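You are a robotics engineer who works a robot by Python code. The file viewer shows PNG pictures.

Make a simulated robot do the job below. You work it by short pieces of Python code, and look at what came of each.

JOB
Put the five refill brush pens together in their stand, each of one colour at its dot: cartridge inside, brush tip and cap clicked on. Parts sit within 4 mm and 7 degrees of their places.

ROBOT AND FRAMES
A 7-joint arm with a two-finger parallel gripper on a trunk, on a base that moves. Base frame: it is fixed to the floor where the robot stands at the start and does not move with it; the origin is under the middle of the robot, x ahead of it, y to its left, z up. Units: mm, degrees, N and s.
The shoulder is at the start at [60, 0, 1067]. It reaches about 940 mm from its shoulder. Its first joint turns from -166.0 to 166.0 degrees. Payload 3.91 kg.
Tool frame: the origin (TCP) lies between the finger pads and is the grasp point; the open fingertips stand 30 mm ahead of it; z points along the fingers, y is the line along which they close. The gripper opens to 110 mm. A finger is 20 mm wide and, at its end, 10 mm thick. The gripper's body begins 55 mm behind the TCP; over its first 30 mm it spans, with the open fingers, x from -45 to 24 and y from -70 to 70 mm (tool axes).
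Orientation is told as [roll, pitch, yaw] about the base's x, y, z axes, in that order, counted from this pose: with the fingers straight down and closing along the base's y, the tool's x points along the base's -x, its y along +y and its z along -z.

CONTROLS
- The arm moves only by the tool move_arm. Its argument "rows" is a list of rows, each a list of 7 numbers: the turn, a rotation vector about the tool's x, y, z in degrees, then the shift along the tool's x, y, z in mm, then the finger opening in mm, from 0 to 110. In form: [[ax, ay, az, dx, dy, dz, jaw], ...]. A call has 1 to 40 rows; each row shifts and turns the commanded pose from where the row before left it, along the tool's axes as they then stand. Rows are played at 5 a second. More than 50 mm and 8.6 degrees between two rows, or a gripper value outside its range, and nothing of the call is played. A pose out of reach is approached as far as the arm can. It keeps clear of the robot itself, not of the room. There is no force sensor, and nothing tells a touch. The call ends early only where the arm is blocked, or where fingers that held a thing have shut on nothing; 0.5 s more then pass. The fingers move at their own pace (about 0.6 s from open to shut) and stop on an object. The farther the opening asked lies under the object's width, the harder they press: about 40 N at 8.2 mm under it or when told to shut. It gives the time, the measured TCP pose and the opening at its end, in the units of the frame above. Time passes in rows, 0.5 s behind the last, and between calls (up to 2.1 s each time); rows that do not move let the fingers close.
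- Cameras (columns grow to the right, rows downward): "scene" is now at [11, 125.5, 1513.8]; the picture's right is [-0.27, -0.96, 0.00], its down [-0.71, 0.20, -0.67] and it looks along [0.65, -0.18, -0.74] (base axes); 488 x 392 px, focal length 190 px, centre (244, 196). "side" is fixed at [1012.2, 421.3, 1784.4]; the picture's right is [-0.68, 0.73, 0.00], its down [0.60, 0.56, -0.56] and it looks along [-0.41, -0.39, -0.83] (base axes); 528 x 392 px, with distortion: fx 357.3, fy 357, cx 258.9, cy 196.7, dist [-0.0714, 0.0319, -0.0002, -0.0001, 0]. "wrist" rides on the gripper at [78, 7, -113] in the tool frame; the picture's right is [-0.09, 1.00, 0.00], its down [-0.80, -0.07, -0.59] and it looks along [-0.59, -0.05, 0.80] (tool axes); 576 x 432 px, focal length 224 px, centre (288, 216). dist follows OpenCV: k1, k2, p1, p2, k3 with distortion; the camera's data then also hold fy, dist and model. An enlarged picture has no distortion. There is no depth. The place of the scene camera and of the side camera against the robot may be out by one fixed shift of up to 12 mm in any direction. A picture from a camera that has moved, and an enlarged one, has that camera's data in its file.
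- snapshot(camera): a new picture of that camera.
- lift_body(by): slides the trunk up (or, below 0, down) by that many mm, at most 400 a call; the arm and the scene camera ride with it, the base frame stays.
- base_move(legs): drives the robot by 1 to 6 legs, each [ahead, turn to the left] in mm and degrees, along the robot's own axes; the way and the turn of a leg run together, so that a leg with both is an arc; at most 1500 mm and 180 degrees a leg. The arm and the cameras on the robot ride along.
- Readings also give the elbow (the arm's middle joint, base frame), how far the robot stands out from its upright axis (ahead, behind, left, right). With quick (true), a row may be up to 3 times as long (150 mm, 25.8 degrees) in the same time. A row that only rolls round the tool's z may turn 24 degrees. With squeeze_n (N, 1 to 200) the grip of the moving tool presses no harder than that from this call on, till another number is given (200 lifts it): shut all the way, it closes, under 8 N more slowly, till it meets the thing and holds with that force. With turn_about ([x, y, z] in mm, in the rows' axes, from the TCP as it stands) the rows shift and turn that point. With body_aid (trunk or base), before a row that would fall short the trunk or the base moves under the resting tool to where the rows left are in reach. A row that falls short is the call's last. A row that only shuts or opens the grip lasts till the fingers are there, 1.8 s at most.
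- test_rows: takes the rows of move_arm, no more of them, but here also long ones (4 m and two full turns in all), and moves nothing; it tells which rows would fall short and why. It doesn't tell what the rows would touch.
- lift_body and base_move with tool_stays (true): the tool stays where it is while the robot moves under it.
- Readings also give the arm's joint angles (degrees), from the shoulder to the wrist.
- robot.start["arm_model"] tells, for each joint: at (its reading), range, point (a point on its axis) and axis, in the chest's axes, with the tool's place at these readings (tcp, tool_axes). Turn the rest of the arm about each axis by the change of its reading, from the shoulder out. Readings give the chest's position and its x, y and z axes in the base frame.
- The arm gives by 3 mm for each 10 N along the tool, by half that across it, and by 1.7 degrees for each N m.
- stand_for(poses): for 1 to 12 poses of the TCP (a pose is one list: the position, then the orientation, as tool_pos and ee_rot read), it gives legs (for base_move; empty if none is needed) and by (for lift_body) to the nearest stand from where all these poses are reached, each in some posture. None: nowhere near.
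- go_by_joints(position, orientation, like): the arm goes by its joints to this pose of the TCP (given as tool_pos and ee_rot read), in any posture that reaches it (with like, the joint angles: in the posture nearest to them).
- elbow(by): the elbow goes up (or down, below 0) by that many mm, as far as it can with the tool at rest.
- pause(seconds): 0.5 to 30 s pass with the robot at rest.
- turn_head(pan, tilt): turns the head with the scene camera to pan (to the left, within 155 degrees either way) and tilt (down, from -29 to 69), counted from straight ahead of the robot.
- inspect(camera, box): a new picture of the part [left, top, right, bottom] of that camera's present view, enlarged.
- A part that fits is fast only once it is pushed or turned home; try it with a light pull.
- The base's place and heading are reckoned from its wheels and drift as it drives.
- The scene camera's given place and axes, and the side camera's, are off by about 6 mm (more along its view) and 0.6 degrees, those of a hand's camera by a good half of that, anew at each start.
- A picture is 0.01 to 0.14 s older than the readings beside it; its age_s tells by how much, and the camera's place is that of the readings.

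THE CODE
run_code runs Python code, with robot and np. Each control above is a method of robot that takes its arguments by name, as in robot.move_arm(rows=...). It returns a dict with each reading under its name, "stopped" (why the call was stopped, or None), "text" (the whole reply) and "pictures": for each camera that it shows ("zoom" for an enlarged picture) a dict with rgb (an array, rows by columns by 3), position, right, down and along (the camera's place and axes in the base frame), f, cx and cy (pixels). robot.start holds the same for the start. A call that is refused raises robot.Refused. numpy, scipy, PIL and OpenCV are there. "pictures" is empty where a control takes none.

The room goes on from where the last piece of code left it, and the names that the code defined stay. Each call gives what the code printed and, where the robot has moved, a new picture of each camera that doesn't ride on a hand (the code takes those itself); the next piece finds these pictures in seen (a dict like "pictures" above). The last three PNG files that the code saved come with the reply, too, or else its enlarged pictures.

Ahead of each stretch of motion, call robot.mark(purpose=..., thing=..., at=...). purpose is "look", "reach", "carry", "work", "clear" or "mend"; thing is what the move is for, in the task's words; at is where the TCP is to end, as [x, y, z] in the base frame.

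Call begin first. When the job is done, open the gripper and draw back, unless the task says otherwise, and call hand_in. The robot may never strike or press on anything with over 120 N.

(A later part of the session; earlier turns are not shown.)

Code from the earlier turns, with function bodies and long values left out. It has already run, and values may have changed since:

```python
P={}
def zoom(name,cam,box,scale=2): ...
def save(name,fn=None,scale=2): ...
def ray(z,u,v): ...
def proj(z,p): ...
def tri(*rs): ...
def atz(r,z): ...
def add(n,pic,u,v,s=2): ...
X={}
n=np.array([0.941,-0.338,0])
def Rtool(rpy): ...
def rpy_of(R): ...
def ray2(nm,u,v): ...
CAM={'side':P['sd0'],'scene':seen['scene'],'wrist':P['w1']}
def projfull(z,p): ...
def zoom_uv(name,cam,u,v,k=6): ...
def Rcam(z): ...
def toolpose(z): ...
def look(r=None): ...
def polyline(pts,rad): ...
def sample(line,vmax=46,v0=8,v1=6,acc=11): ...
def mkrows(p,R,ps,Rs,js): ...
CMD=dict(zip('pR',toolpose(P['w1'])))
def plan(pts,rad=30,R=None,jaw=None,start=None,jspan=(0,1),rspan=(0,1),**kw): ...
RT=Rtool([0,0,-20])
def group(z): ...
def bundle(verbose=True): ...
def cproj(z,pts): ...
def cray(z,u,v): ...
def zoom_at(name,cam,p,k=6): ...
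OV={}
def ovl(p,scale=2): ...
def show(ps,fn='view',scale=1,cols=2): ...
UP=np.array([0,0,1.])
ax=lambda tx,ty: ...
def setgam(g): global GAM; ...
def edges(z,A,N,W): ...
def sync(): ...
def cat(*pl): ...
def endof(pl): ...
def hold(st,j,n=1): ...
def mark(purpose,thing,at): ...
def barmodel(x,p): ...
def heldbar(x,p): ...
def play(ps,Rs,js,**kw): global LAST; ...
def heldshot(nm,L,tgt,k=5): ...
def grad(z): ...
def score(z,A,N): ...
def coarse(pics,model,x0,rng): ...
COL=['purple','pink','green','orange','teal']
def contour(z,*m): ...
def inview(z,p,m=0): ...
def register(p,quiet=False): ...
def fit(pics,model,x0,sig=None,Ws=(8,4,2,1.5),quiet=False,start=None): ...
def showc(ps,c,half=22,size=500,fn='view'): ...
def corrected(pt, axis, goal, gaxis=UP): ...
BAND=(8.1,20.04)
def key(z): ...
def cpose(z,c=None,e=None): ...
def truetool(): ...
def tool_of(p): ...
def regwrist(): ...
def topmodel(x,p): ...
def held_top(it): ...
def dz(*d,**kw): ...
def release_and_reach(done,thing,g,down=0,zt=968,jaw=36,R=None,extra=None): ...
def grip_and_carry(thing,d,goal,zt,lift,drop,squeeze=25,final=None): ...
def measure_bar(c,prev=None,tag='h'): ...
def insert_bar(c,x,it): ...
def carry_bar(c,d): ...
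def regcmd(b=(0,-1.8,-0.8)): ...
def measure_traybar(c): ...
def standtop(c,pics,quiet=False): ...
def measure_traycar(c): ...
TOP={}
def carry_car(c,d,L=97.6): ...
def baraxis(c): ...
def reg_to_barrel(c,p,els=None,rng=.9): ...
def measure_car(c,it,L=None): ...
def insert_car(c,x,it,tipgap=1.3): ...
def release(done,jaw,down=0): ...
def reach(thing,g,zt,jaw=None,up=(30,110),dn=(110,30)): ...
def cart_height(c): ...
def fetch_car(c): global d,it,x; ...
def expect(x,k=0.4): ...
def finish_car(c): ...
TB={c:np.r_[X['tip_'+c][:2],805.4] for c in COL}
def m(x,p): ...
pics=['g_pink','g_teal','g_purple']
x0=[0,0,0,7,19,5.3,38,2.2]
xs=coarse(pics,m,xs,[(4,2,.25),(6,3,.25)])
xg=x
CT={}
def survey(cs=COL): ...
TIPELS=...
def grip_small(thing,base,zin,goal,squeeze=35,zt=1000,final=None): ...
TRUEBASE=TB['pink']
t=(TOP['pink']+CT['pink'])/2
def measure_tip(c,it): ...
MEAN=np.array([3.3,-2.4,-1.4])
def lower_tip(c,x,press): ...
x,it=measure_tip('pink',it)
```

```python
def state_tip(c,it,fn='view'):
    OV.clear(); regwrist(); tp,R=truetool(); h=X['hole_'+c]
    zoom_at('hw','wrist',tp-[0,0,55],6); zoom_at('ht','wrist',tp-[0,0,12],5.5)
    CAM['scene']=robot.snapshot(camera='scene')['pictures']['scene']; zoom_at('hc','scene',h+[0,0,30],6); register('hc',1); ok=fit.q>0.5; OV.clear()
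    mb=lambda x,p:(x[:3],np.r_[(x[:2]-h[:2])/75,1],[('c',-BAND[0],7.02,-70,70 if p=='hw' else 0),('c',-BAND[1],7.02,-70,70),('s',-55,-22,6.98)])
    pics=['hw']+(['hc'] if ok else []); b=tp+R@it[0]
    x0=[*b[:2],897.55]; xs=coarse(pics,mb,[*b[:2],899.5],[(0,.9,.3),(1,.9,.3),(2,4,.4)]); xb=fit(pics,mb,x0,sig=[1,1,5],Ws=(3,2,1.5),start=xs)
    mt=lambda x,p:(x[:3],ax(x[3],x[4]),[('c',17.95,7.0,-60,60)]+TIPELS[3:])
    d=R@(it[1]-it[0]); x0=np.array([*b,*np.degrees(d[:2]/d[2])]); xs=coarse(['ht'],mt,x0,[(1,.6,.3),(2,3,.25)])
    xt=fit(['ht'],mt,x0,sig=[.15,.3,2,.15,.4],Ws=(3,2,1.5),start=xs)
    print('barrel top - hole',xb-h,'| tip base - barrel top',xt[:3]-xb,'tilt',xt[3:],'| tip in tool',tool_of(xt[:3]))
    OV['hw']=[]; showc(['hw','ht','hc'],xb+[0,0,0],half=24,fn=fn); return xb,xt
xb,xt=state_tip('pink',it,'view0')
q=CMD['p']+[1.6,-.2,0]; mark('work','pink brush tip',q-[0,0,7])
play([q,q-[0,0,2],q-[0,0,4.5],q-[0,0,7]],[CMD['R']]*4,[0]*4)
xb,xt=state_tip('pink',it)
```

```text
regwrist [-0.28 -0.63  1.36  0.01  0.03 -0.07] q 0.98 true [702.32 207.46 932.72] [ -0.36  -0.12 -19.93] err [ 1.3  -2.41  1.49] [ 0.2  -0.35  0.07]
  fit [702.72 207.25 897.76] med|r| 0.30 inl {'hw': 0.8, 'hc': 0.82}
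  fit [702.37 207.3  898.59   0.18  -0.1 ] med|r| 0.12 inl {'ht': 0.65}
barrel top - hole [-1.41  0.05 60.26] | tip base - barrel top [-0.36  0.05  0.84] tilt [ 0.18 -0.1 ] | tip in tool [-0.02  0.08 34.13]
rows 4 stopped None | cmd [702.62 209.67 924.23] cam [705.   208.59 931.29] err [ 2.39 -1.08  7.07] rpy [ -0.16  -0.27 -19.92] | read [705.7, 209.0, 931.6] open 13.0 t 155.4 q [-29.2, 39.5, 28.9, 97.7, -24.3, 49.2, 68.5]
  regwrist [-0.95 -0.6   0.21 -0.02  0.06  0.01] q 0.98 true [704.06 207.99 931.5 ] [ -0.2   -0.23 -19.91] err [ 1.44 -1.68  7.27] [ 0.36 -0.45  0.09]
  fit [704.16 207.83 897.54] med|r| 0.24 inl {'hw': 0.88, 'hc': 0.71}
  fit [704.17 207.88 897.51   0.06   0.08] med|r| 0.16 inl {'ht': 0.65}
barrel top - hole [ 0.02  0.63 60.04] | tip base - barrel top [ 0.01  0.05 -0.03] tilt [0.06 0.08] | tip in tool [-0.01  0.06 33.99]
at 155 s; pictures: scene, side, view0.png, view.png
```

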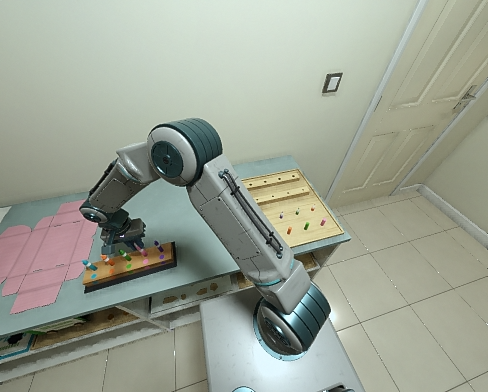

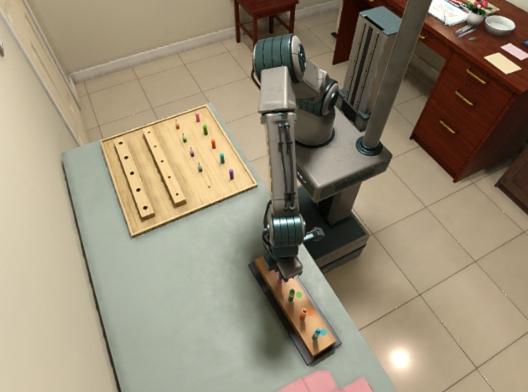

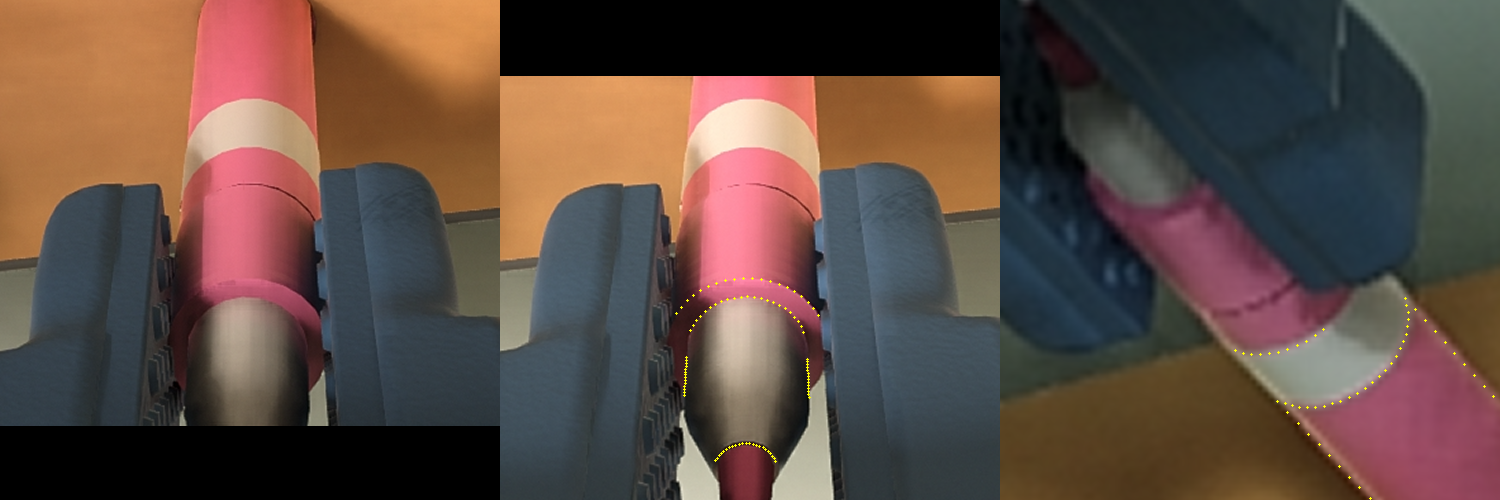

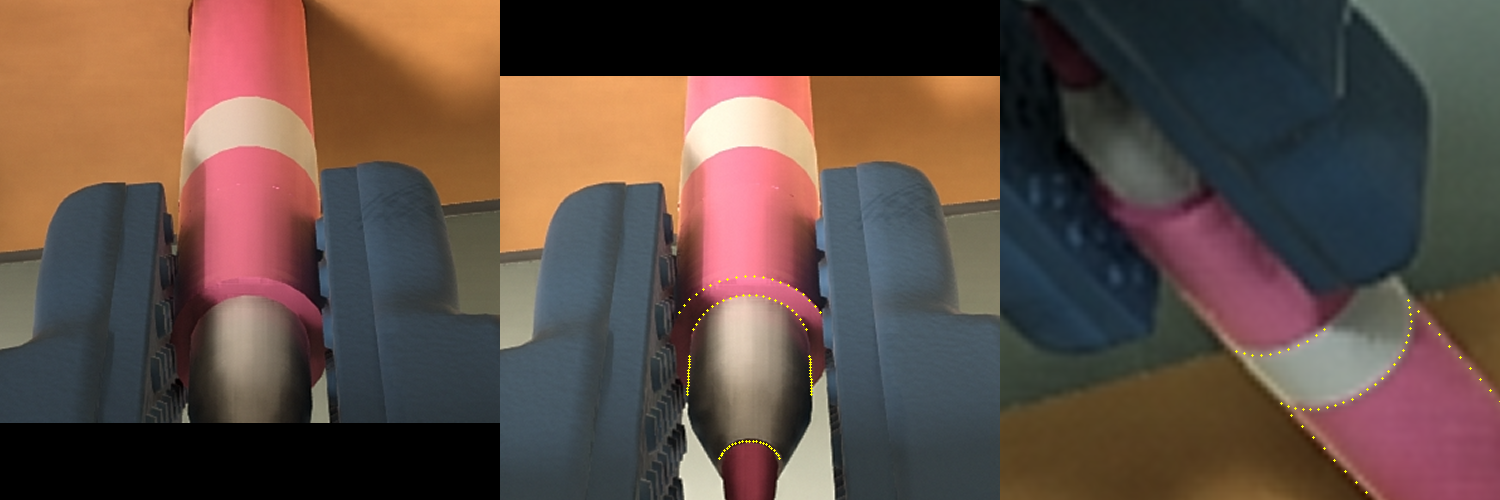

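```python
it=(np.array([0,.06,34.0]),np.array([-.2,-.2,-14.0]))
mark('work','pink brush tip',CMD['p']+[0,0,11.5])
q=CMD['p']+[0,-.4,0]
play([q+[0,0,5],q+[0,0,9],q+[0,0,11.5]],[CMD['R']]*3,[0]*3)
xb,xt=state_tip('pink',it)
```

```text
rows 3 stopped None | cmd [702.62 209.27 935.73] cam [705.53 206.   934.62] err [ 2.91 -3.26 -1.11] rpy [ -0.16  -0.15 -19.82] | read [705.2, 206.5, 935.9] open 13.0 t 156.5 q [-28.8, 38.9, 29.1, 97.8, -23.8, 49.7, 68.0]
  regwrist [-1.28  0.85  0.63  0.06  0.08 -0.09] q 1.00 true [704.25 206.85 935.24] [ -0.14  -0.05 -19.9 ] err [ 1.63 -2.41 -0.48] [ 0.43 -0.27  0.1 ]
  fit [704.27 206.63 901.23] med|r| 0.35 inl {'hw': 0.77, 'hc': 0.61}
  fit [704.26 206.82 901.34   0.18   0.01] med|r| 0.15 inl {'ht': 0.64}
barrel top - hole [ 0.13 -0.57 63.73] | tip base - barrel top [-0.01  0.19  0.11] tilt [0.18 0.01] | tip in tool [ 0.01  0.06 33.9 ]
at 156 s; pictures: scene, side, view.png
```

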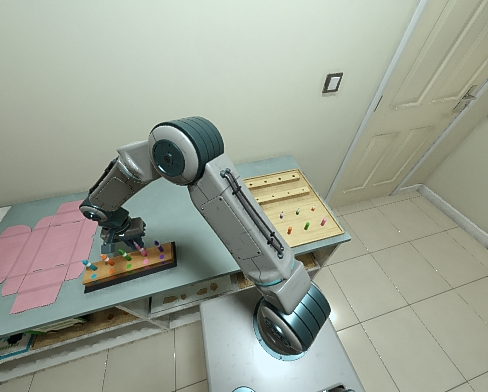

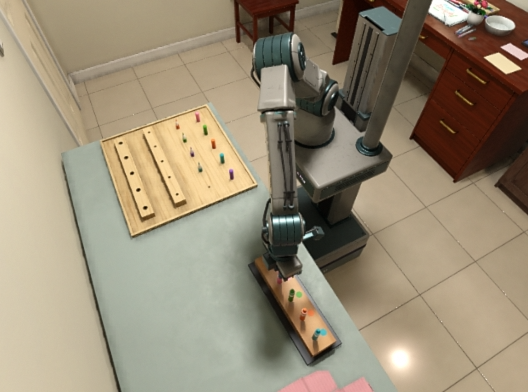

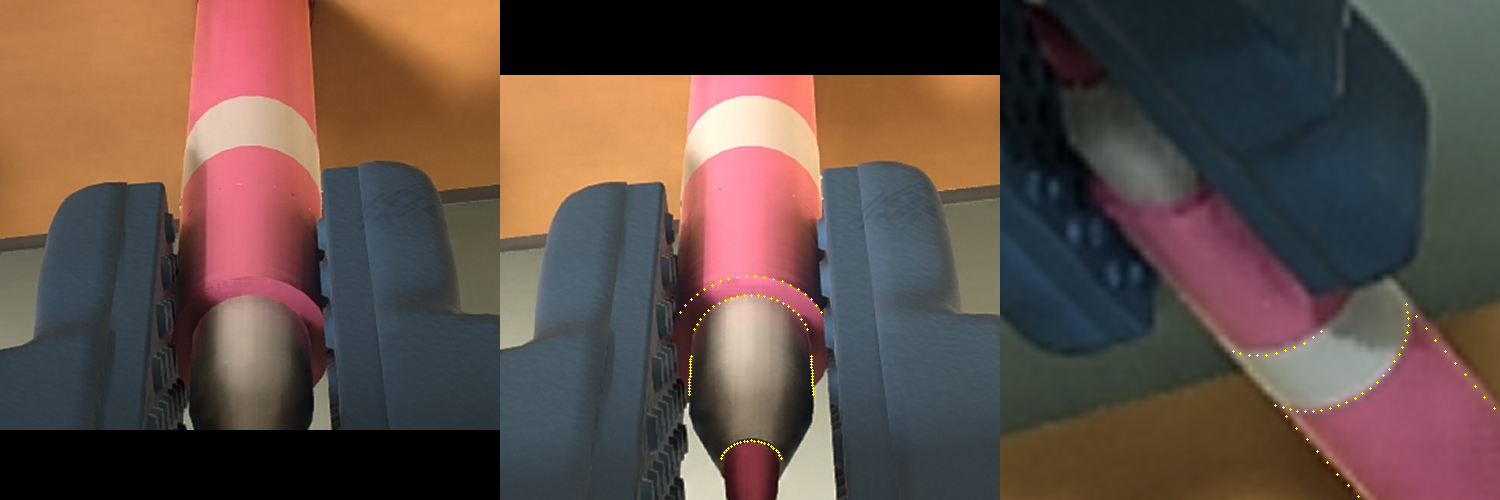

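```python
MEAN=np.array([2.5,-2.3,-1.2])
def setdown(done,xb): release(done,36,down=xb[2]-897.55+0.8)
def fetch_tip(c):
    global TRUEBASE,x,it
    reach(c+' brush tip',np.r_[TB[c][:2],841]-MEAN+[-.4,0,1.0],1020,jaw=36,dn=(110,90))
    OV.clear(); zoom_at('g','wrist',TB[c]+[0,0,22],5.5)
    m=lambda x,p:(x[:3],UP,TIPELS); xs=coarse(['g'],m,TB[c],[(0,3,.3),(1,3,.3),(2,2,1)])
    xg=fit(['g'],m,TB[c],sig=[2,2,2],Ws=(4,3,2,1.5),start=xs); print('tip in tool',tool_of(xg)); show(['g'],scale=1,fn='view2')
    assert fit.q>0.45 and np.linalg.norm(tool_of(xg)[:2])<4
    survey([c]); t=(TOP[c]*.2+CT[c]*.8); TRUEBASE=TB[c]
    grip_small(c+' brush tip',xg,34.0,np.r_[t[:2],911.5+4.5+34]-MEAN,zt=1012,final=[*t[:2],931.5])
    x,it=measure_tip(c,(np.array([0,0,34.]),np.array([0,0,-14.])))
setdown('pink brush tip',xb)
fetch_tip('teal')
```

```text
rows 3 stopped None | cmd [702.62 209.27 931.24] cam [705.29 206.38 930.33] err [ 2.67 -2.89 -0.91] rpy [ -0.28   0.22 -19.94] | read [706.4, 207.3, 932.5] open 36.1 t 157.7 q [-28.9, 39.5, 28.9, 97.5, -23.8, 49.5, 67.9]
rows 20 stopped None | cmd [ 570.92 -270.08  843.2 ] cam [ 572.12 -273.98  842.22] err [ 1.2  -3.9  -0.98] rpy [  0.16   0.12 -19.87] | read [573.5, -274.3, 843.4] open 36.1 t 162.4 q [24.3, 34.0, 12.5, 126.3, -18.7, 21.6, 3.5]
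  fit [ 573.04 -272.25  805.28] med|r| 0.35 inl {'g': 0.6}
tip in tool [-0.36  1.83 36.94]
teal top-hole [-0.07  0.36 60.04] cart-top [-0.37 -0.69 14.27] q 0.82 0.65
true err [ 1.98 -4.03 -0.86] move [ 0.66  0.86 -2.77]
rows 2 stopped None | cmd [ 571.58 -269.22  840.43] cam [ 573.67 -271.83  839.64] err [ 2.09 -2.62 -0.79] rpy [  0.34   0.09 -19.92] | read [573.3, -272.6, 840.4] open 12.9 t 163.4 q [23.9, 34.5, 12.3, 126.2, -18.8, 21.2, 3.7]
rows 23 stopped None | cmd [754.53 374.56 951.2 ] cam [756.35 372.14 950.35] err [ 1.82 -2.43 -0.85] rpy [  0.06   0.03 -19.98] | read [757.3, 371.7, 950.2] open 12.9 t 168.5 q [-47.0, 57.1, 28.0, 58.5, -24.8, 69.6, 72.1]
  regwrist [-1.06  0.23 -0.81  0.05  0.05  0.  ] q 1.00 true [755.29 372.37 949.54] [  0.1    0.09 -19.98] err [ 0.77 -2.2  -1.66] [0.1  0.09 0.02]
  to barrel hw [-0.19  0.03] q 0.79
  to barrel hc [-0.02 -0.29] q 0.89
  fit [755.11 372.45 915.67   0.02   0.21] med|r| 0.12 inl {'hw': 0.8, 'hc': 0.9, 'ht': 0.58}
offset to barrel [-2.21 -0.37 18.13] to cart [-1.84  0.33  3.86] tilt [0.02 0.21] barrel tilt [-0.05  0.28] in tool [ 0.33 -0.07 33.87] [  0.46   0.18 -14.13]
at 168 s; pictures: scene, side, view2.png, view.png
```

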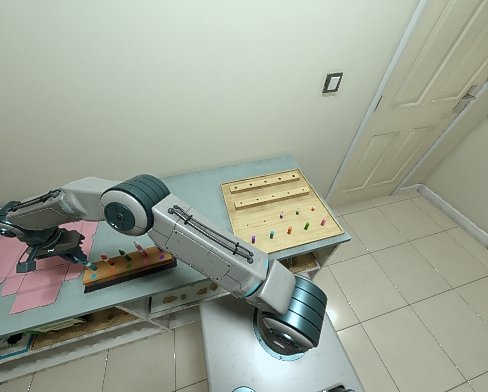

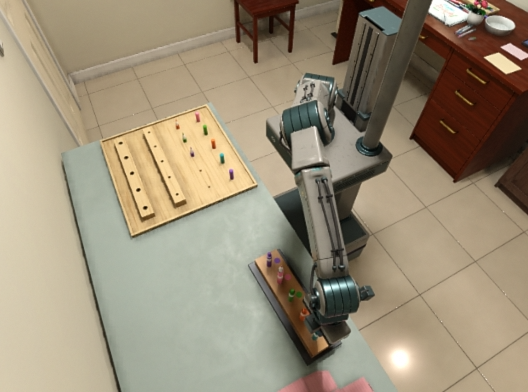

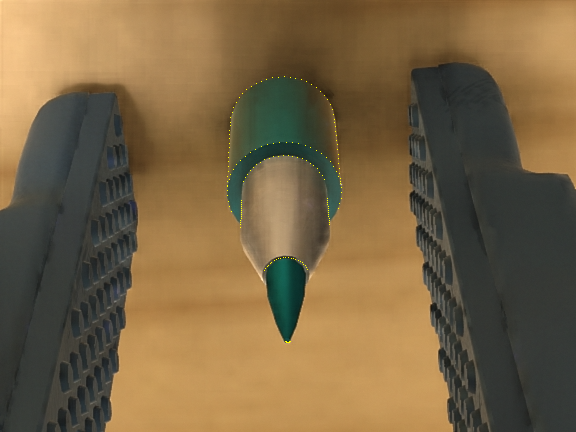

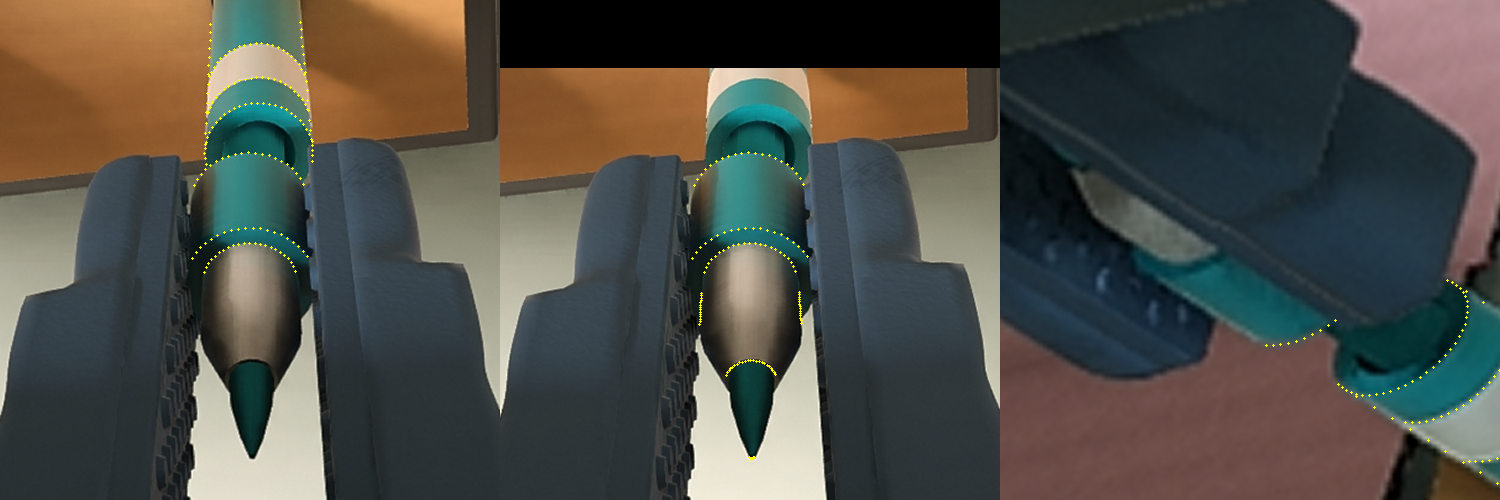

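```python
MEAN=np.array([1.6,-2.4,-1.1])
def press_tip(c):
    global xb,xt,it
    lower_tip(c,x,0.5)
    xb,xt=state_tip(c,it,'view0'); gap=xt[:3]-xb
    assert gap[2]<2.5 and np.linalg.norm(gap[:2])<1.6
    h=X['hole_'+c]; e=truetool()[0]-CMD['p']; D=gap[2]+8.5-(e[2]-MEAN[2])
    q=CMD['p']+np.r_[0.8*(h-xt[:3])[:2],0]; mark('work',c+' brush tip',q-[0,0,D])
    play([q-[0,0,D*s] for s in (0.1,0.35,0.68,1)],[CMD['R']]*4,[0]*4)
    xb,xt=state_tip(c,it,'view0'); gap=xt[:3]-xb
    assert abs(gap[2])<0.6
    e=truetool()[0]-CMD['p']; D=e[2]-MEAN[2]+3; q=CMD['p']; mark('work',c+' brush tip',q+[0,0,D])
    play([q+[0,0,D*s] for s in (.45,.8,1)],[CMD['R']]*3,[0]*3)
    xb,xt=state_tip(c,it); gap=xt[:3]-xb
    assert abs(gap[2])<0.6 and xb[2]>899
    print('CLICKED',c,'lift',xb[2]-897.55)
press_tip('teal')
```

```text
rows 7 stopped None | cmd [756.3  374.91 932.29] cam [757.91 374.67 932.54] err [ 1.6  -0.24  0.25] rpy [  0.13   0.03 -19.97] | read [760.3, 372.7, 933.1] open 12.9 t 170.1 q [-47.2, 58.7, 27.5, 58.1, -25.0, 68.2, 72.0]
  regwrist [ 0.94 -1.78  0.08 -0.02 -0.04 -0.  ] q 1.00 true [758.84 372.89 932.63] [  0.13  -0.02 -19.98] err [ 2.54 -2.02  0.34] [ 0.05 -0.    0.02]
  fit [758.33 373.09 897.31] med|r| 0.29 inl {'hw': 0.64, 'hc': 0.81}
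  fit [758.52 373.03 898.79  -0.08   0.17] med|r| 0.10 inl {'ht': 0.52}
barrel top - hole [ 0.95  0.63 59.81] | tip base - barrel top [ 0.18 -0.06  1.48] tilt [-0.08  0.17] | tip in tool [ 0.36 -0.06 33.83]
rows 4 stopped None | cmd [755.4  374.46 923.75] cam [757.77 373.78 931.02] err [ 2.37 -0.68  7.27] rpy [  0.36  -0.12 -19.91] | read [758.4, 373.8, 930.6] open 12.9 t 171.0 q [-47.2, 58.6, 27.4, 58.7, -25.0, 67.6, 72.1]
  regwrist [-0.75 -1.26  0.28 -0.01  0.04 -0.07] q 0.99 true [757.02 372.52 931.3 ] [  0.34  -0.08 -19.99] err [ 1.62 -1.93  7.55] [ 0.26 -0.07  0.01]
  fit [757.   372.7  896.98] med|r| 0.33 inl {'hw': 0.77, 'hc': 0.71}
  fit [756.77 372.77 897.47  -0.22  -0.04] med|r| 0.12 inl {'ht': 0.53}
barrel top - hole [-0.39  0.24 59.48] | tip base - barrel top [-0.22  0.08  0.49] tilt [-0.22 -0.04] | tip in tool [ 0.37 -0.05 33.83]
rows 3 stopped None | cmd [755.4  374.46 935.4 ] cam [757.06 373.95 934.28] err [ 1.66 -0.5  -1.12] rpy [  0.04   0.01 -20.  ] | read [758.5, 373.2, 935.5] open 12.9 t 171.9 q [-47.3, 58.3, 27.3, 58.5, -24.8, 68.2, 72.0]
  regwrist [-0.1  -1.21 -0.43  0.01 -0.01  0.  ] q 1.00 true [756.96 372.75 933.84] [  0.05   0.01 -20.  ] err [ 1.56 -1.71 -1.56] [-0.03  0.03  0.  ]
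  fit [756.89 372.66 899.23] med|r| 0.24 inl {'hw': 0.92, 'hc': 0.81}
  fit [756.6  372.85 900.01  -0.03   0.2 ] med|r| 0.12 inl {'ht': 0.52}
barrel top - hole [-0.5   0.2  61.73] | tip base - barrel top [-0.29  0.19  0.79] tilt [-0.03  0.2 ] | tip in tool [ 0.36 -0.06 33.83]
Traceback (most recent call last):
  File "code58", line 17, in <module>
    press_tip('teal')
    ~~~~~~~~~^^^^^^^^
  File "code58", line 15, in press_tip
    assert abs(gap[2])<0.6 and xb[2]>899
           ^^^^^^^^^^^^^^^^^^^^^^^^^^^^^
AssertionError
at 172 s; pictures: scene, side, view0.png, view.png
```

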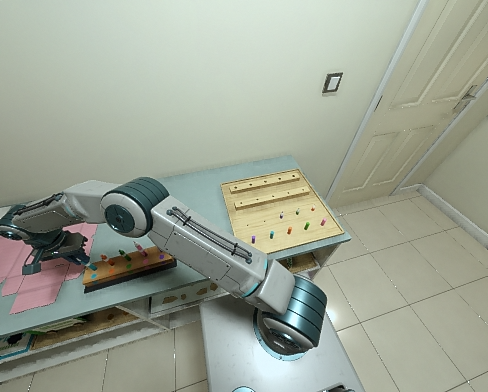

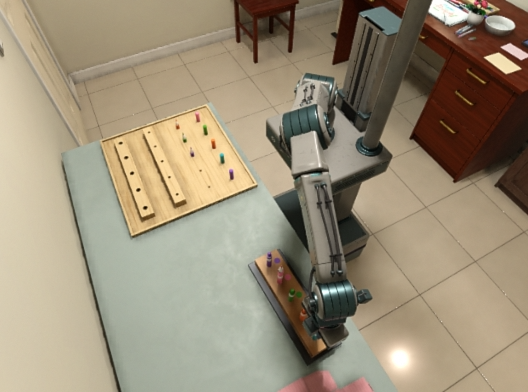

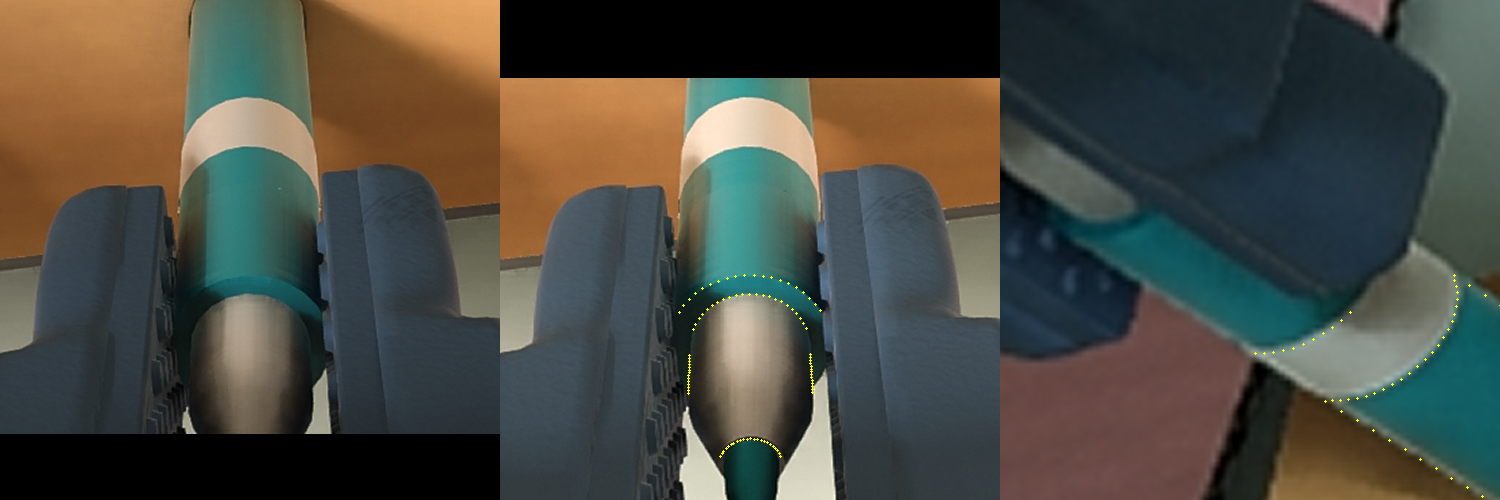

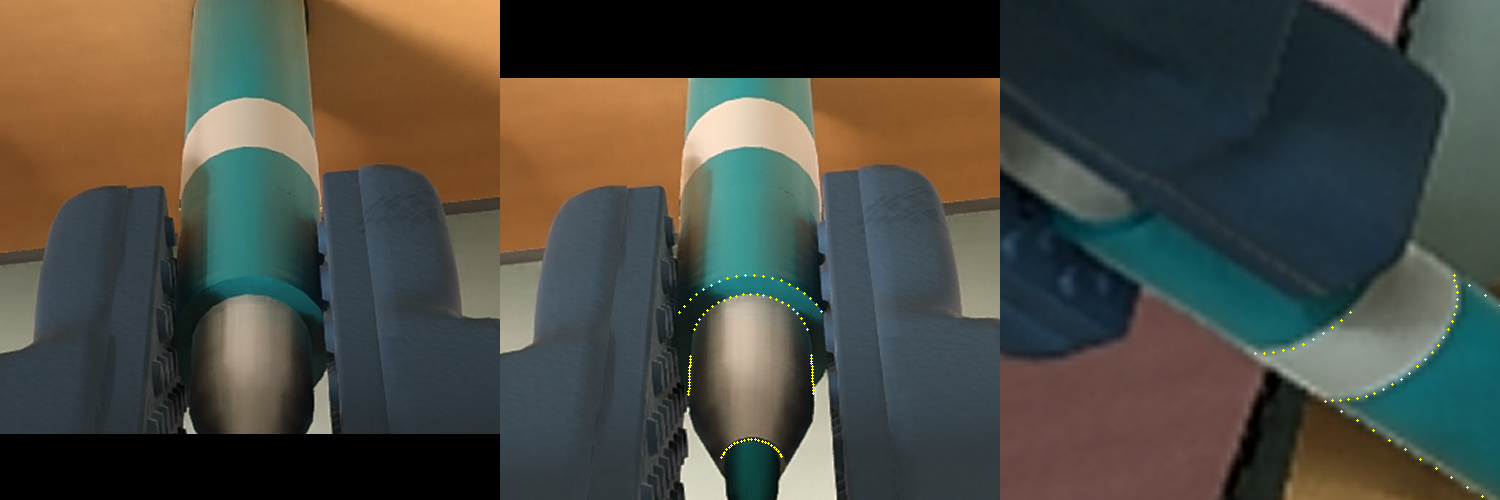

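```python
def press_tip(c):
    global xb,xt,it
    lower_tip(c,x,0.5)
    xb,xt=state_tip(c,it,'view0'); gap=xt[:3]-xb
    assert gap[2]<2.8 and np.linalg.norm(gap[:2])<1.6
    h=X['hole_'+c]; e=truetool()[0]-CMD['p']; D=xt[2]-897.55+8.5-(e[2]-MEAN[2])
    q=CMD['p']+np.r_[0.7*(h-xt[:3])[:2],0]; mark('work',c+' brush tip',q-[0,0,D])
    play([q-[0,0,D*s] for s in (0.1,0.35,0.68,1)],[CMD['R']]*4,[0]*4)
    xb,xt=state_tip(c,it,'view0')
    assert abs(xt[2]-897.55)<0.7
    e=truetool()[0]-CMD['p']; D=e[2]-MEAN[2]+3.3; q=CMD['p']; mark('work',c+' brush tip',q+[0,0,D])
    play([q+[0,0,D*s] for s in (.45,.8,1)],[CMD['R']]*3,[0]*3)
    xb,xt=state_tip(c,it); gap=xt[:3]-xb
    assert abs(gap[2]+gap@n/0.47)<0.5 and xb[2]>898.8
    print('CLICKED',c,'lift',xb[2]-897.55)
n=np.array([0.94,-0.342,0])
setdown('teal brush tip',xt)
fetch_tip('purple')
```

```text
rows 3 stopped None | cmd [755.4  374.46 932.14] cam [759.13 373.06 931.5 ] err [ 3.73 -1.39 -0.63] rpy [  0.1    0.14 -19.91] | read [759.2, 373.4, 932.7] open 36.0 t 172.8 q [-47.2, 58.5, 27.3, 58.6, -24.8, 67.9, 72.0]
rows 25 stopped None | cmd [ 544.03 -345.02  843.1 ] cam [ 546.87 -343.72  837.69] err [ 2.84  1.3  -5.41] rpy [  0.11   0.07 -19.87] | read [548.3, -344.5, 839.7] open 36.0 t 178.2 q [32.2, 36.4, 10.7, 121.5, -15.8, 23.6, -9.2]
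  fit [ 544.08 -346.09  804.01] med|r| 0.24 inl {'g': 0.73}
tip in tool [ 1.78 -3.25 33.67]
purple top-hole [ 0.18 -0.28 60.05] cart-top [-0.32 -0.73 13.52] q 0.87 0.75
true err [ 4.79 -0.03 -4.02] move [-1.2  -1.19 -1.14]
rows 2 stopped None | cmd [ 542.83 -346.21  841.96] cam [ 546.17 -345.66  838.13] err [ 3.34  0.55 -3.83] rpy [  0.06   0.05 -19.9 ] | read [546.6, -346.7, 838.3] open 12.8 t 179.3 q [32.5, 36.3, 10.6, 121.6, -15.9, 23.4, -9.4]
rows 19 stopped None | cmd [684.68 153.62 951.1 ] cam [687.99 151.62 951.3 ] err [ 3.3 -2.   0.2] rpy [ -0.02  -0.   -19.94] | read [687.4, 151.1, 951.3] open 12.7 t 183.5 q [-21.2, 32.8, 30.9, 106.0, -22.1, 47.3, 63.3]
  regwrist [-0.61  0.31  0.89  0.1   0.04 -0.05] q 0.98 true [687.38 151.93 952.2 ] [  0.07   0.07 -19.99] err [ 2.7  -1.69  1.1 ] [0.07 0.07 0.01]
  to barrel hw [-0.3   0.07] q 0.89
  to barrel hc [-0.01 -0.05] q 0.92
  fit [687.4  151.93 919.13   0.01   0.2 ] med|r| 0.17 inl {'hw': 0.83, 'hc': 0.7, 'ht': 0.6}
offset to barrel [ 0.86  0.12 21.58] to cart [1.18 0.85 8.07] tilt [0.01 0.2 ] barrel tilt [ 0.14 -0.22] in tool [ 0.25 -0.07 33.07] [  0.35   0.15 -14.93]
at 183 s; pictures: scene, side, view2.png, view.png
```

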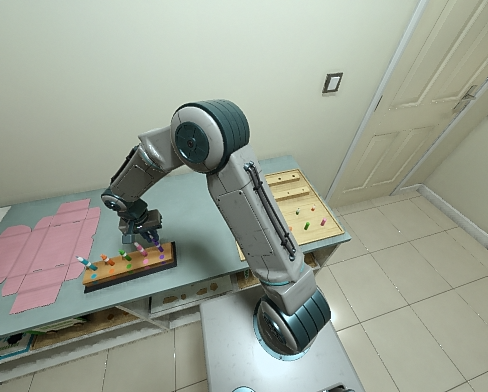

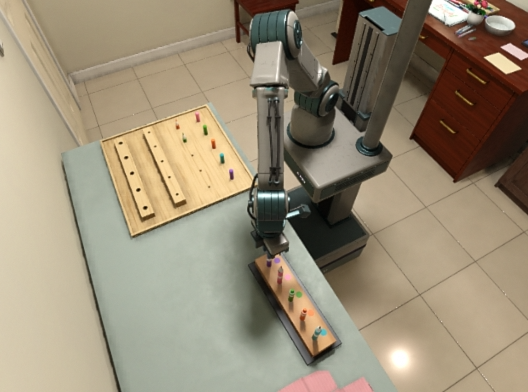

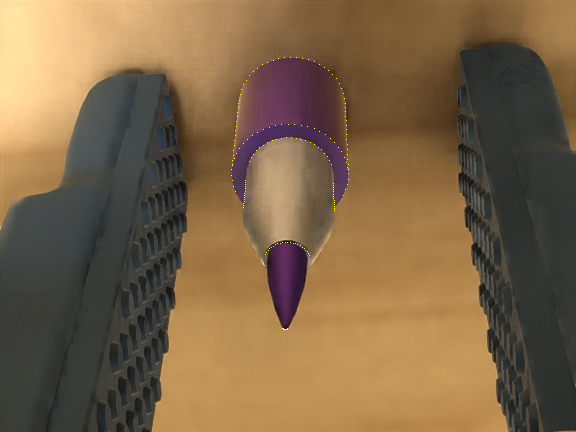

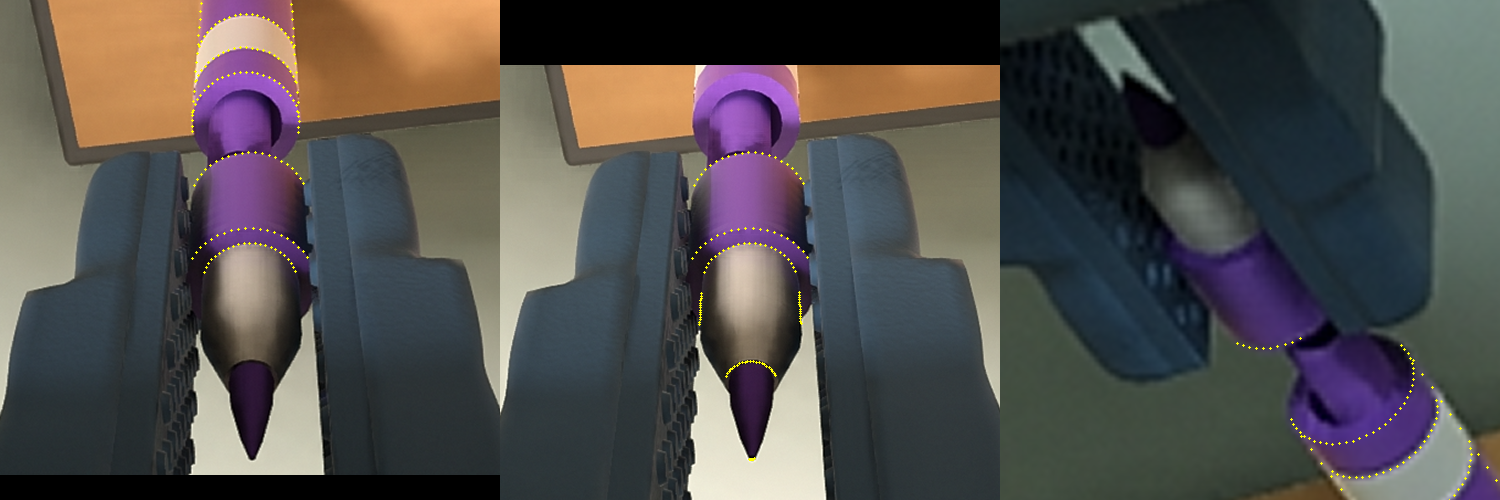

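```python
MEAN=np.array([2.3,-1.8,-0.8])
press_tip('purple')
```

```text
rows 7 stopped None | cmd [684.01 153.44 929.96] cam [687.69 152.88 930.4 ] err [ 3.68 -0.55  0.44] rpy [  0.47   0.11 -19.79] | read [687.7, 152.2, 931.0] open 12.7 t 185.0 q [-22.1, 34.6, 29.7, 107.0, -23.3, 44.2, 64.1]
  regwrist [-0.43 -1.19  0.66  0.03  0.02 -0.12] q 1.00 true [687.27 151.7  931.06] [  0.49   0.13 -19.91] err [ 3.26 -1.74  1.1 ] [ 0.23 -0.02  0.09]
  fit [687.26 151.85 897.38] med|r| 0.14 inl {'hw': 0.96, 'hc': 0.9}
  fit [687.02 152.02 897.96  -0.03  -0.25] med|r| 0.14 inl {'ht': 0.62}
barrel top - hole [ 0.91 -0.24 59.88] | tip base - barrel top [-0.25  0.17  0.59] tilt [-0.03 -0.25] | tip in tool [ 0.27 -0.06 33.1 ]
rows 4 stopped None | cmd [683.55 153.49 922.95] cam [688.13 151.97 929.3 ] err [ 4.58 -1.51  6.35] rpy [  0.52  -0.19 -19.87] | read [687.2, 152.6, 930.7] open 12.7 t 186.0 q [-22.4, 34.7, 29.5, 107.0, -23.5, 44.0, 64.3]
  regwrist [-1.52  0.01  1.25  0.1   0.07 -0.03] q 1.00 true [686.61 151.99 930.54] [  0.58  -0.09 -19.9 ] err [ 3.06 -1.5   7.6 ] [ 0.32 -0.24  0.1 ]
  fit [686.53 152.31 897.48] med|r| 0.19 inl {'hw': 0.85, 'hc': 0.89}
  fit [686.48 152.33 897.52  -0.27  -0.19] med|r| 0.11 inl {'ht': 0.56}
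barrel top - hole [ 0.17  0.22 59.98] | tip base - barrel top [-0.05  0.02  0.04] tilt [-0.27 -0.19] | tip in tool [ 0.29 -0.06 33.02]
rows 3 stopped None | cmd [683.55 153.49 934.64] cam [686.12 151.07 932.61] err [ 2.57 -2.42 -2.04] rpy [  0.68  -0.13 -19.9 ] | read [686.5, 151.2, 933.6] open 12.7 t 186.9 q [-21.9, 33.9, 29.8, 107.5, -22.9, 44.0, 63.9]
  regwrist [-0.61 -0.07  0.99  0.09  0.03 -0.07] q 1.00 true [685.51 151.   933.6 ] [  0.75  -0.08 -19.96] err [ 1.96 -2.49 -1.04] [ 0.48 -0.23  0.04]
  fit [685.66 151.3  899.87] med|r| 0.16 inl {'hw': 0.93, 'hc': 0.92}
  fit [685.39 151.46 900.67  -0.29  -0.37] med|r| 0.17 inl {'ht': 0.63}
barrel top - hole [-0.69 -0.8  62.37] | tip base - barrel top [-0.27  0.17  0.8 ] tilt [-0.29 -0.37] | tip in tool [ 0.31 -0.04 32.93]
CLICKED purple lift 2.3247093003908503
at 187 s; pictures: scene, side, view0.png, view.png
```

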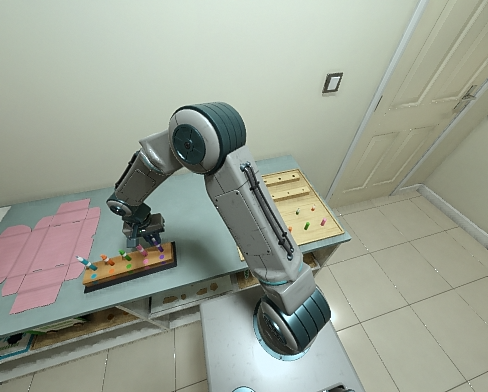

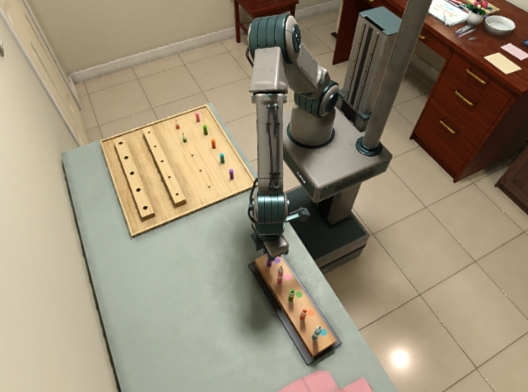

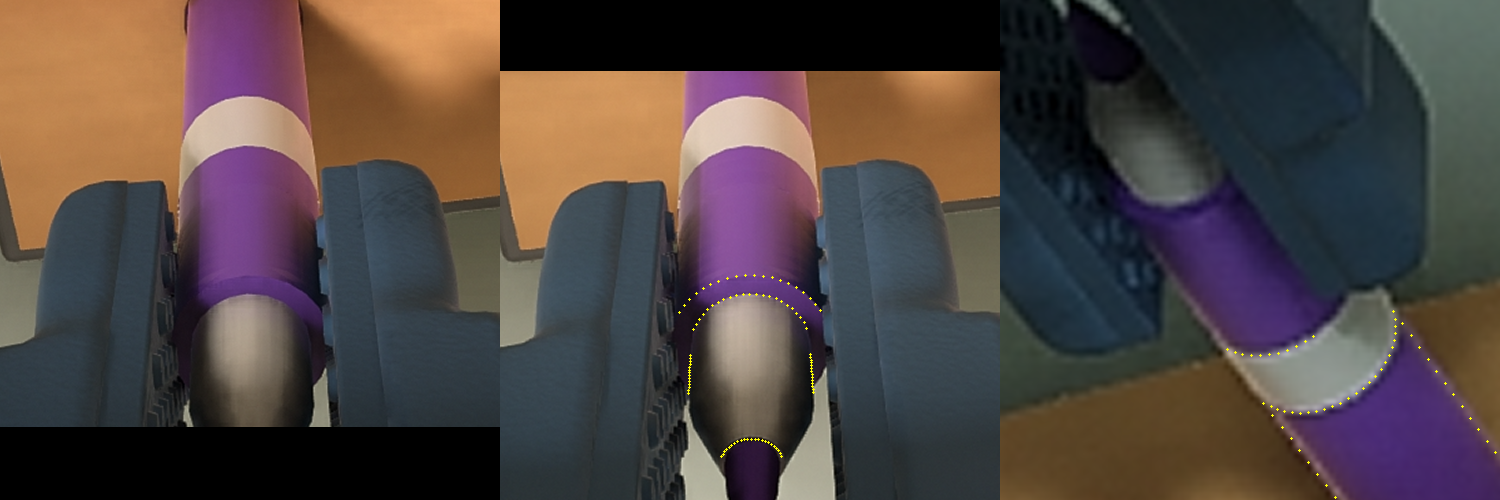

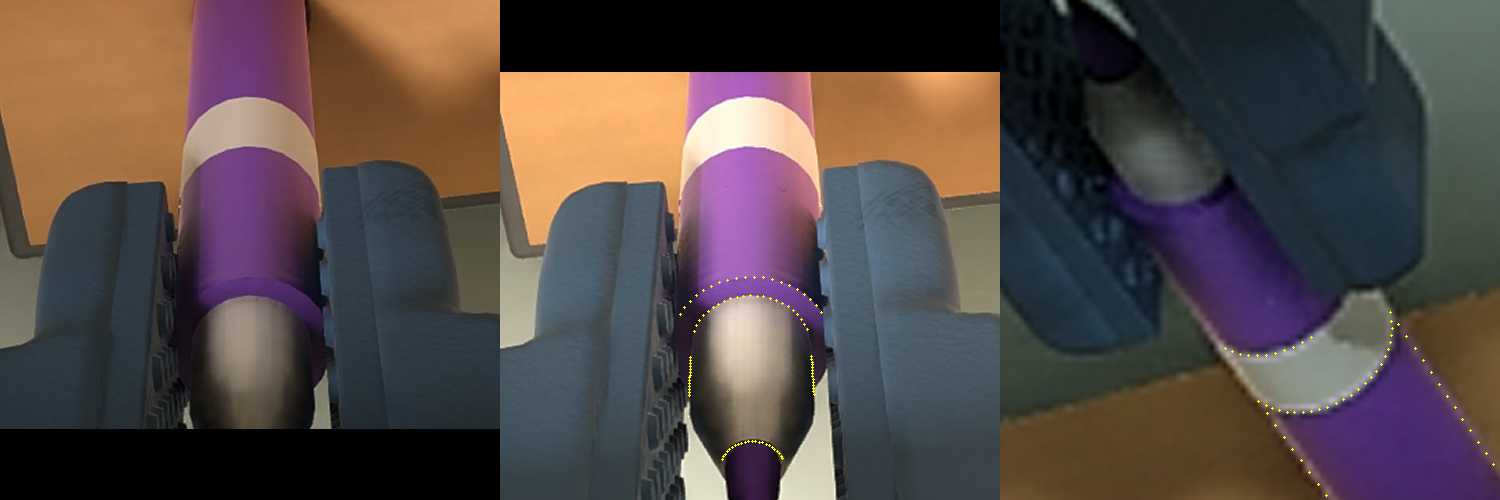

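```python
def fetch_tip(c):
    global TRUEBASE,x,it
    reach(c+' brush tip',np.r_[TB[c][:2],843.3]-MEAN+[-.6,0,0],1020,jaw=36,dn=(110,90))
    OV.clear(); zoom_at('g','wrist',TB[c]+[0,0,22],5.5)
    m=lambda x,p:(x[:3],UP,TIPELS); xs=coarse(['g'],m,TB[c],[(0,3.6,.3),(1,3.6,.3),(2,2,1)])
    xg=fit(['g'],m,TB[c],sig=[2,2,2],Ws=(4,3,2,1.5),start=xs); print('tip in tool',tool_of(xg)); show(['g'],scale=1,fn='view2')
    assert fit.q>0.45 and np.linalg.norm(tool_of(xg)[:2])<5
    survey([c]); t=(TOP[c]*.2+CT[c]*.8); TRUEBASE=TB[c]
    grip_small(c+' brush tip',xg,34.0,np.r_[t[:2],911.5+4.5+34]-MEAN,zt=1012,final=[*t[:2],931.5])
    x,it=measure_tip(c,(np.array([0,0,34.]),np.array([0,0,-14.])))
setdown('purple brush tip',xt)
MEAN=np.array([2.4,-1.9,-1.0])
fetch_tip('green')
```

```text
rows 3 stopped None | cmd [683.55 153.49 930.72] cam [687.41 152.24 929.64] err [ 3.86 -1.25 -1.08] rpy [  0.52  -0.07 -19.88] | read [688.9, 151.4, 930.5] open 36.2 t 187.8 q [-22.3, 34.5, 29.4, 107.2, -23.2, 43.9, 64.1]
rows 22 stopped None | cmd [ 515.59 -420.57  844.3 ] cam [ 517.66 -421.75  842.63] err [ 2.07 -1.17 -1.67] rpy [  0.31   0.03 -19.93] | read [519.6, -422.4, 843.3] open 36.2 t 192.6 q [41.0, 38.8, 10.0, 114.1, -12.8, 28.4, -22.0]
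  fit [ 516.61 -422.1   805.  ] med|r| 0.21 inl {'g': 0.73}
tip in tool [ 0.85 -0.89 37.62]
green top-hole [ 0.27  0.49 60.03] cart-top [ 0.72  0.11 14.05] q 0.87 0.86
true err [ 4.05 -1.55 -1.27] move [-0.23 -0.18 -3.76]
rows 2 stopped None | cmd [ 515.36 -420.75  840.54] cam [ 516.88 -422.9   839.06] err [ 1.51 -2.15 -1.47] rpy [  0.36   0.07 -20.  ] | read [516.9, -423.6, 838.6] open 12.9 t 193.9 q [41.0, 39.4, 9.8, 114.0, -13.0, 27.9, -22.0]
rows 24 stopped None | cmd [720.33 264.77 951.  ] cam [724.81 263.15 950.53] err [ 4.47 -1.61 -0.47] rpy [  0.33   0.1  -20.  ] | read [725.4, 262.9, 949.9] open 12.9 t 199.2 q [-34.0, 43.3, 29.8, 86.6, -23.8, 56.2, 70.1]
  regwrist [-1.02 -0.95  0.7  -0.04  0.08  0.06] q 1.00 true [723.78 262.2  951.23] [  0.26   0.16 -19.94] err [ 3.45 -2.56  0.23] [0.26 0.16 0.06]
  to barrel hw [-0.12  0.16] q 0.77
  to barrel hc [ 0.04 -0.16] q 0.88
  fit [724.75 261.82 918.61   0.     0.04] med|r| 0.16 inl {'hw': 0.78, 'hc': 0.8, 'ht': 0.56}
offset to barrel [ 2.6  -0.96 21.08] to cart [ 1.88 -1.07  7.03] tilt [0.   0.04] barrel tilt [0.21 0.37] in tool [-0.96 -0.07 32.62] [ -0.82   0.19 -15.38]
at 199 s; pictures: scene, side, view2.png, view.png
```

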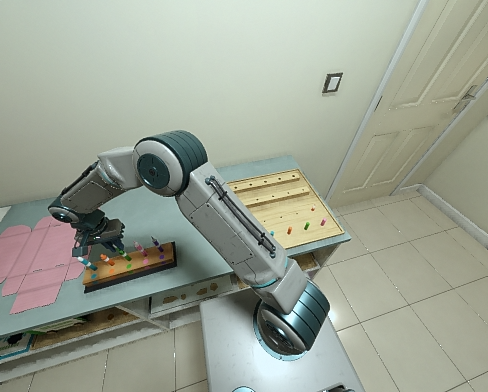

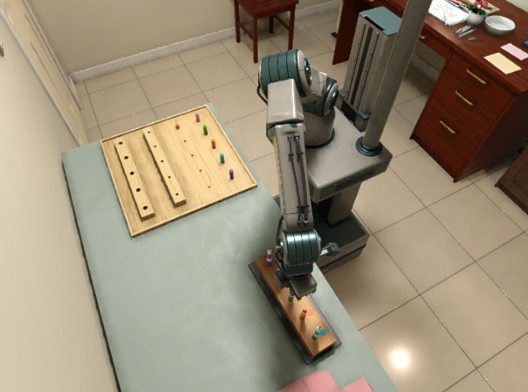

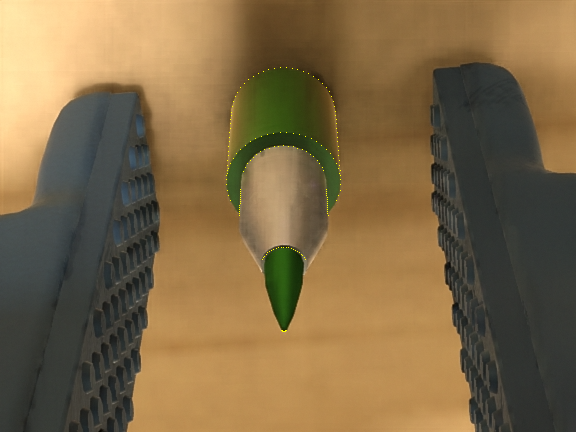

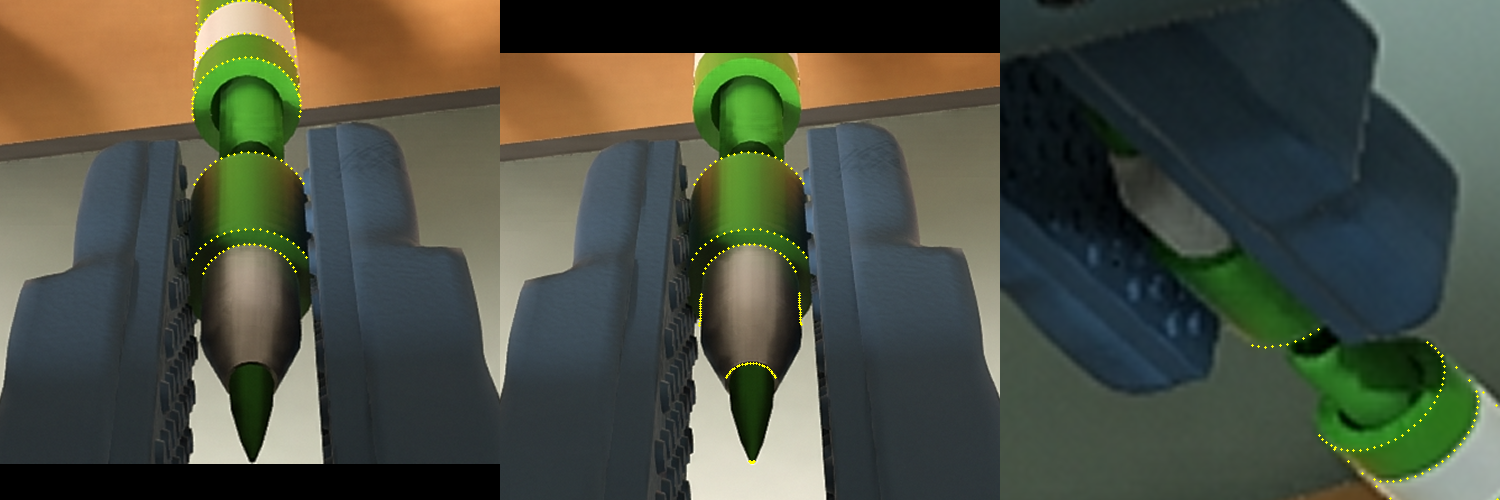

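```python
MEAN=np.array([2.6,-2.0,-0.8])
press_tip('green')
```

```text
rows 7 stopped None | cmd [718.16 265.43 929.93] cam [721.26 264.95 930.4 ] err [ 3.1  -0.48  0.47] rpy [  0.39   0.04 -19.97] | read [722.4, 264.5, 931.2] open 12.9 t 200.7 q [-34.8, 44.7, 28.9, 87.7, -24.5, 53.8, 71.0]
  regwrist [-0.52 -0.14  1.09 -0.01  0.06  0.08] q 0.95 true [720.74 264.81 931.49] [  0.36   0.1  -19.89] err [ 2.58 -0.62  1.56] [0.53 0.05 0.11]
  fit [721.82 264.11 897.23] med|r| 0.22 inl {'hw': 0.89, 'hc': 0.87}
  fit [721.6  264.64 898.88  -0.06  -0.05] med|r| 0.12 inl {'ht': 0.57}
barrel top - hole [-0.06  1.82 59.73] | tip base - barrel top [-0.22  0.53  1.65] tilt [-0.06 -0.05] | tip in tool [-0.92 -0.07 32.6 ]
rows 4 stopped None | cmd [718.36 263.79 922.45] cam [722.5  263.63 930.46] err [ 4.14 -0.16  8.  ] rpy [  0.49   0.14 -19.88] | read [721.6, 262.5, 929.8] open 12.9 t 201.6 q [-34.7, 45.0, 28.8, 87.5, -24.5, 53.7, 70.8]
  regwrist [-0.95 -0.98 -0.31 -0.06  0.07 -0.  ] q 1.00 true [721.55 262.65 930.15] [  0.41   0.18 -19.88] err [ 3.2  -1.13  7.69] [0.58 0.14 0.12]
  fit [722.66 262.39 896.99] med|r| 0.18 inl {'hw': 0.93, 'hc': 0.92}
  fit [722.38 262.54 897.55   0.01  -0.15] med|r| 0.11 inl {'ht': 0.55}
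barrel top - hole [ 0.78  0.09 59.49] | tip base - barrel top [-0.28  0.15  0.56] tilt [ 0.01 -0.15] | tip in tool [-0.92 -0.06 32.6 ]
rows 3 stopped None | cmd [718.36 263.79 934.25] cam [720.13 262.97 931.75] err [ 1.78 -0.81 -2.5 ] rpy [  0.31   0.16 -19.9 ] | read [722.4, 262.2, 933.5] open 12.9 t 202.6 q [-34.6, 44.4, 28.8, 87.7, -24.2, 54.0, 70.7]
  regwrist [ 1.13 -0.53  1.57 -0.01 -0.01 -0.03] q 0.96 true [721.26 262.45 933.32] [  0.3    0.14 -19.93] err [ 2.91 -1.34 -0.93] [0.47 0.1  0.07]
  fit [722.31 262.11 900.26] med|r| 0.23 inl {'hw': 0.88, 'hc': 0.92}
  fit [722.07 262.29 900.82   0.03   0.01] med|r| 0.11 inl {'ht': 0.5}
barrel top - hole [ 0.43 -0.18 62.76] | tip base - barrel top [-0.25  0.18  0.56] tilt [0.03 0.01] | tip in tool [-0.89 -0.04 32.5 ]
CLICKED green lift 2.7149507873401717
at 203 s; pictures: scene, side, view0.png, view.png
```

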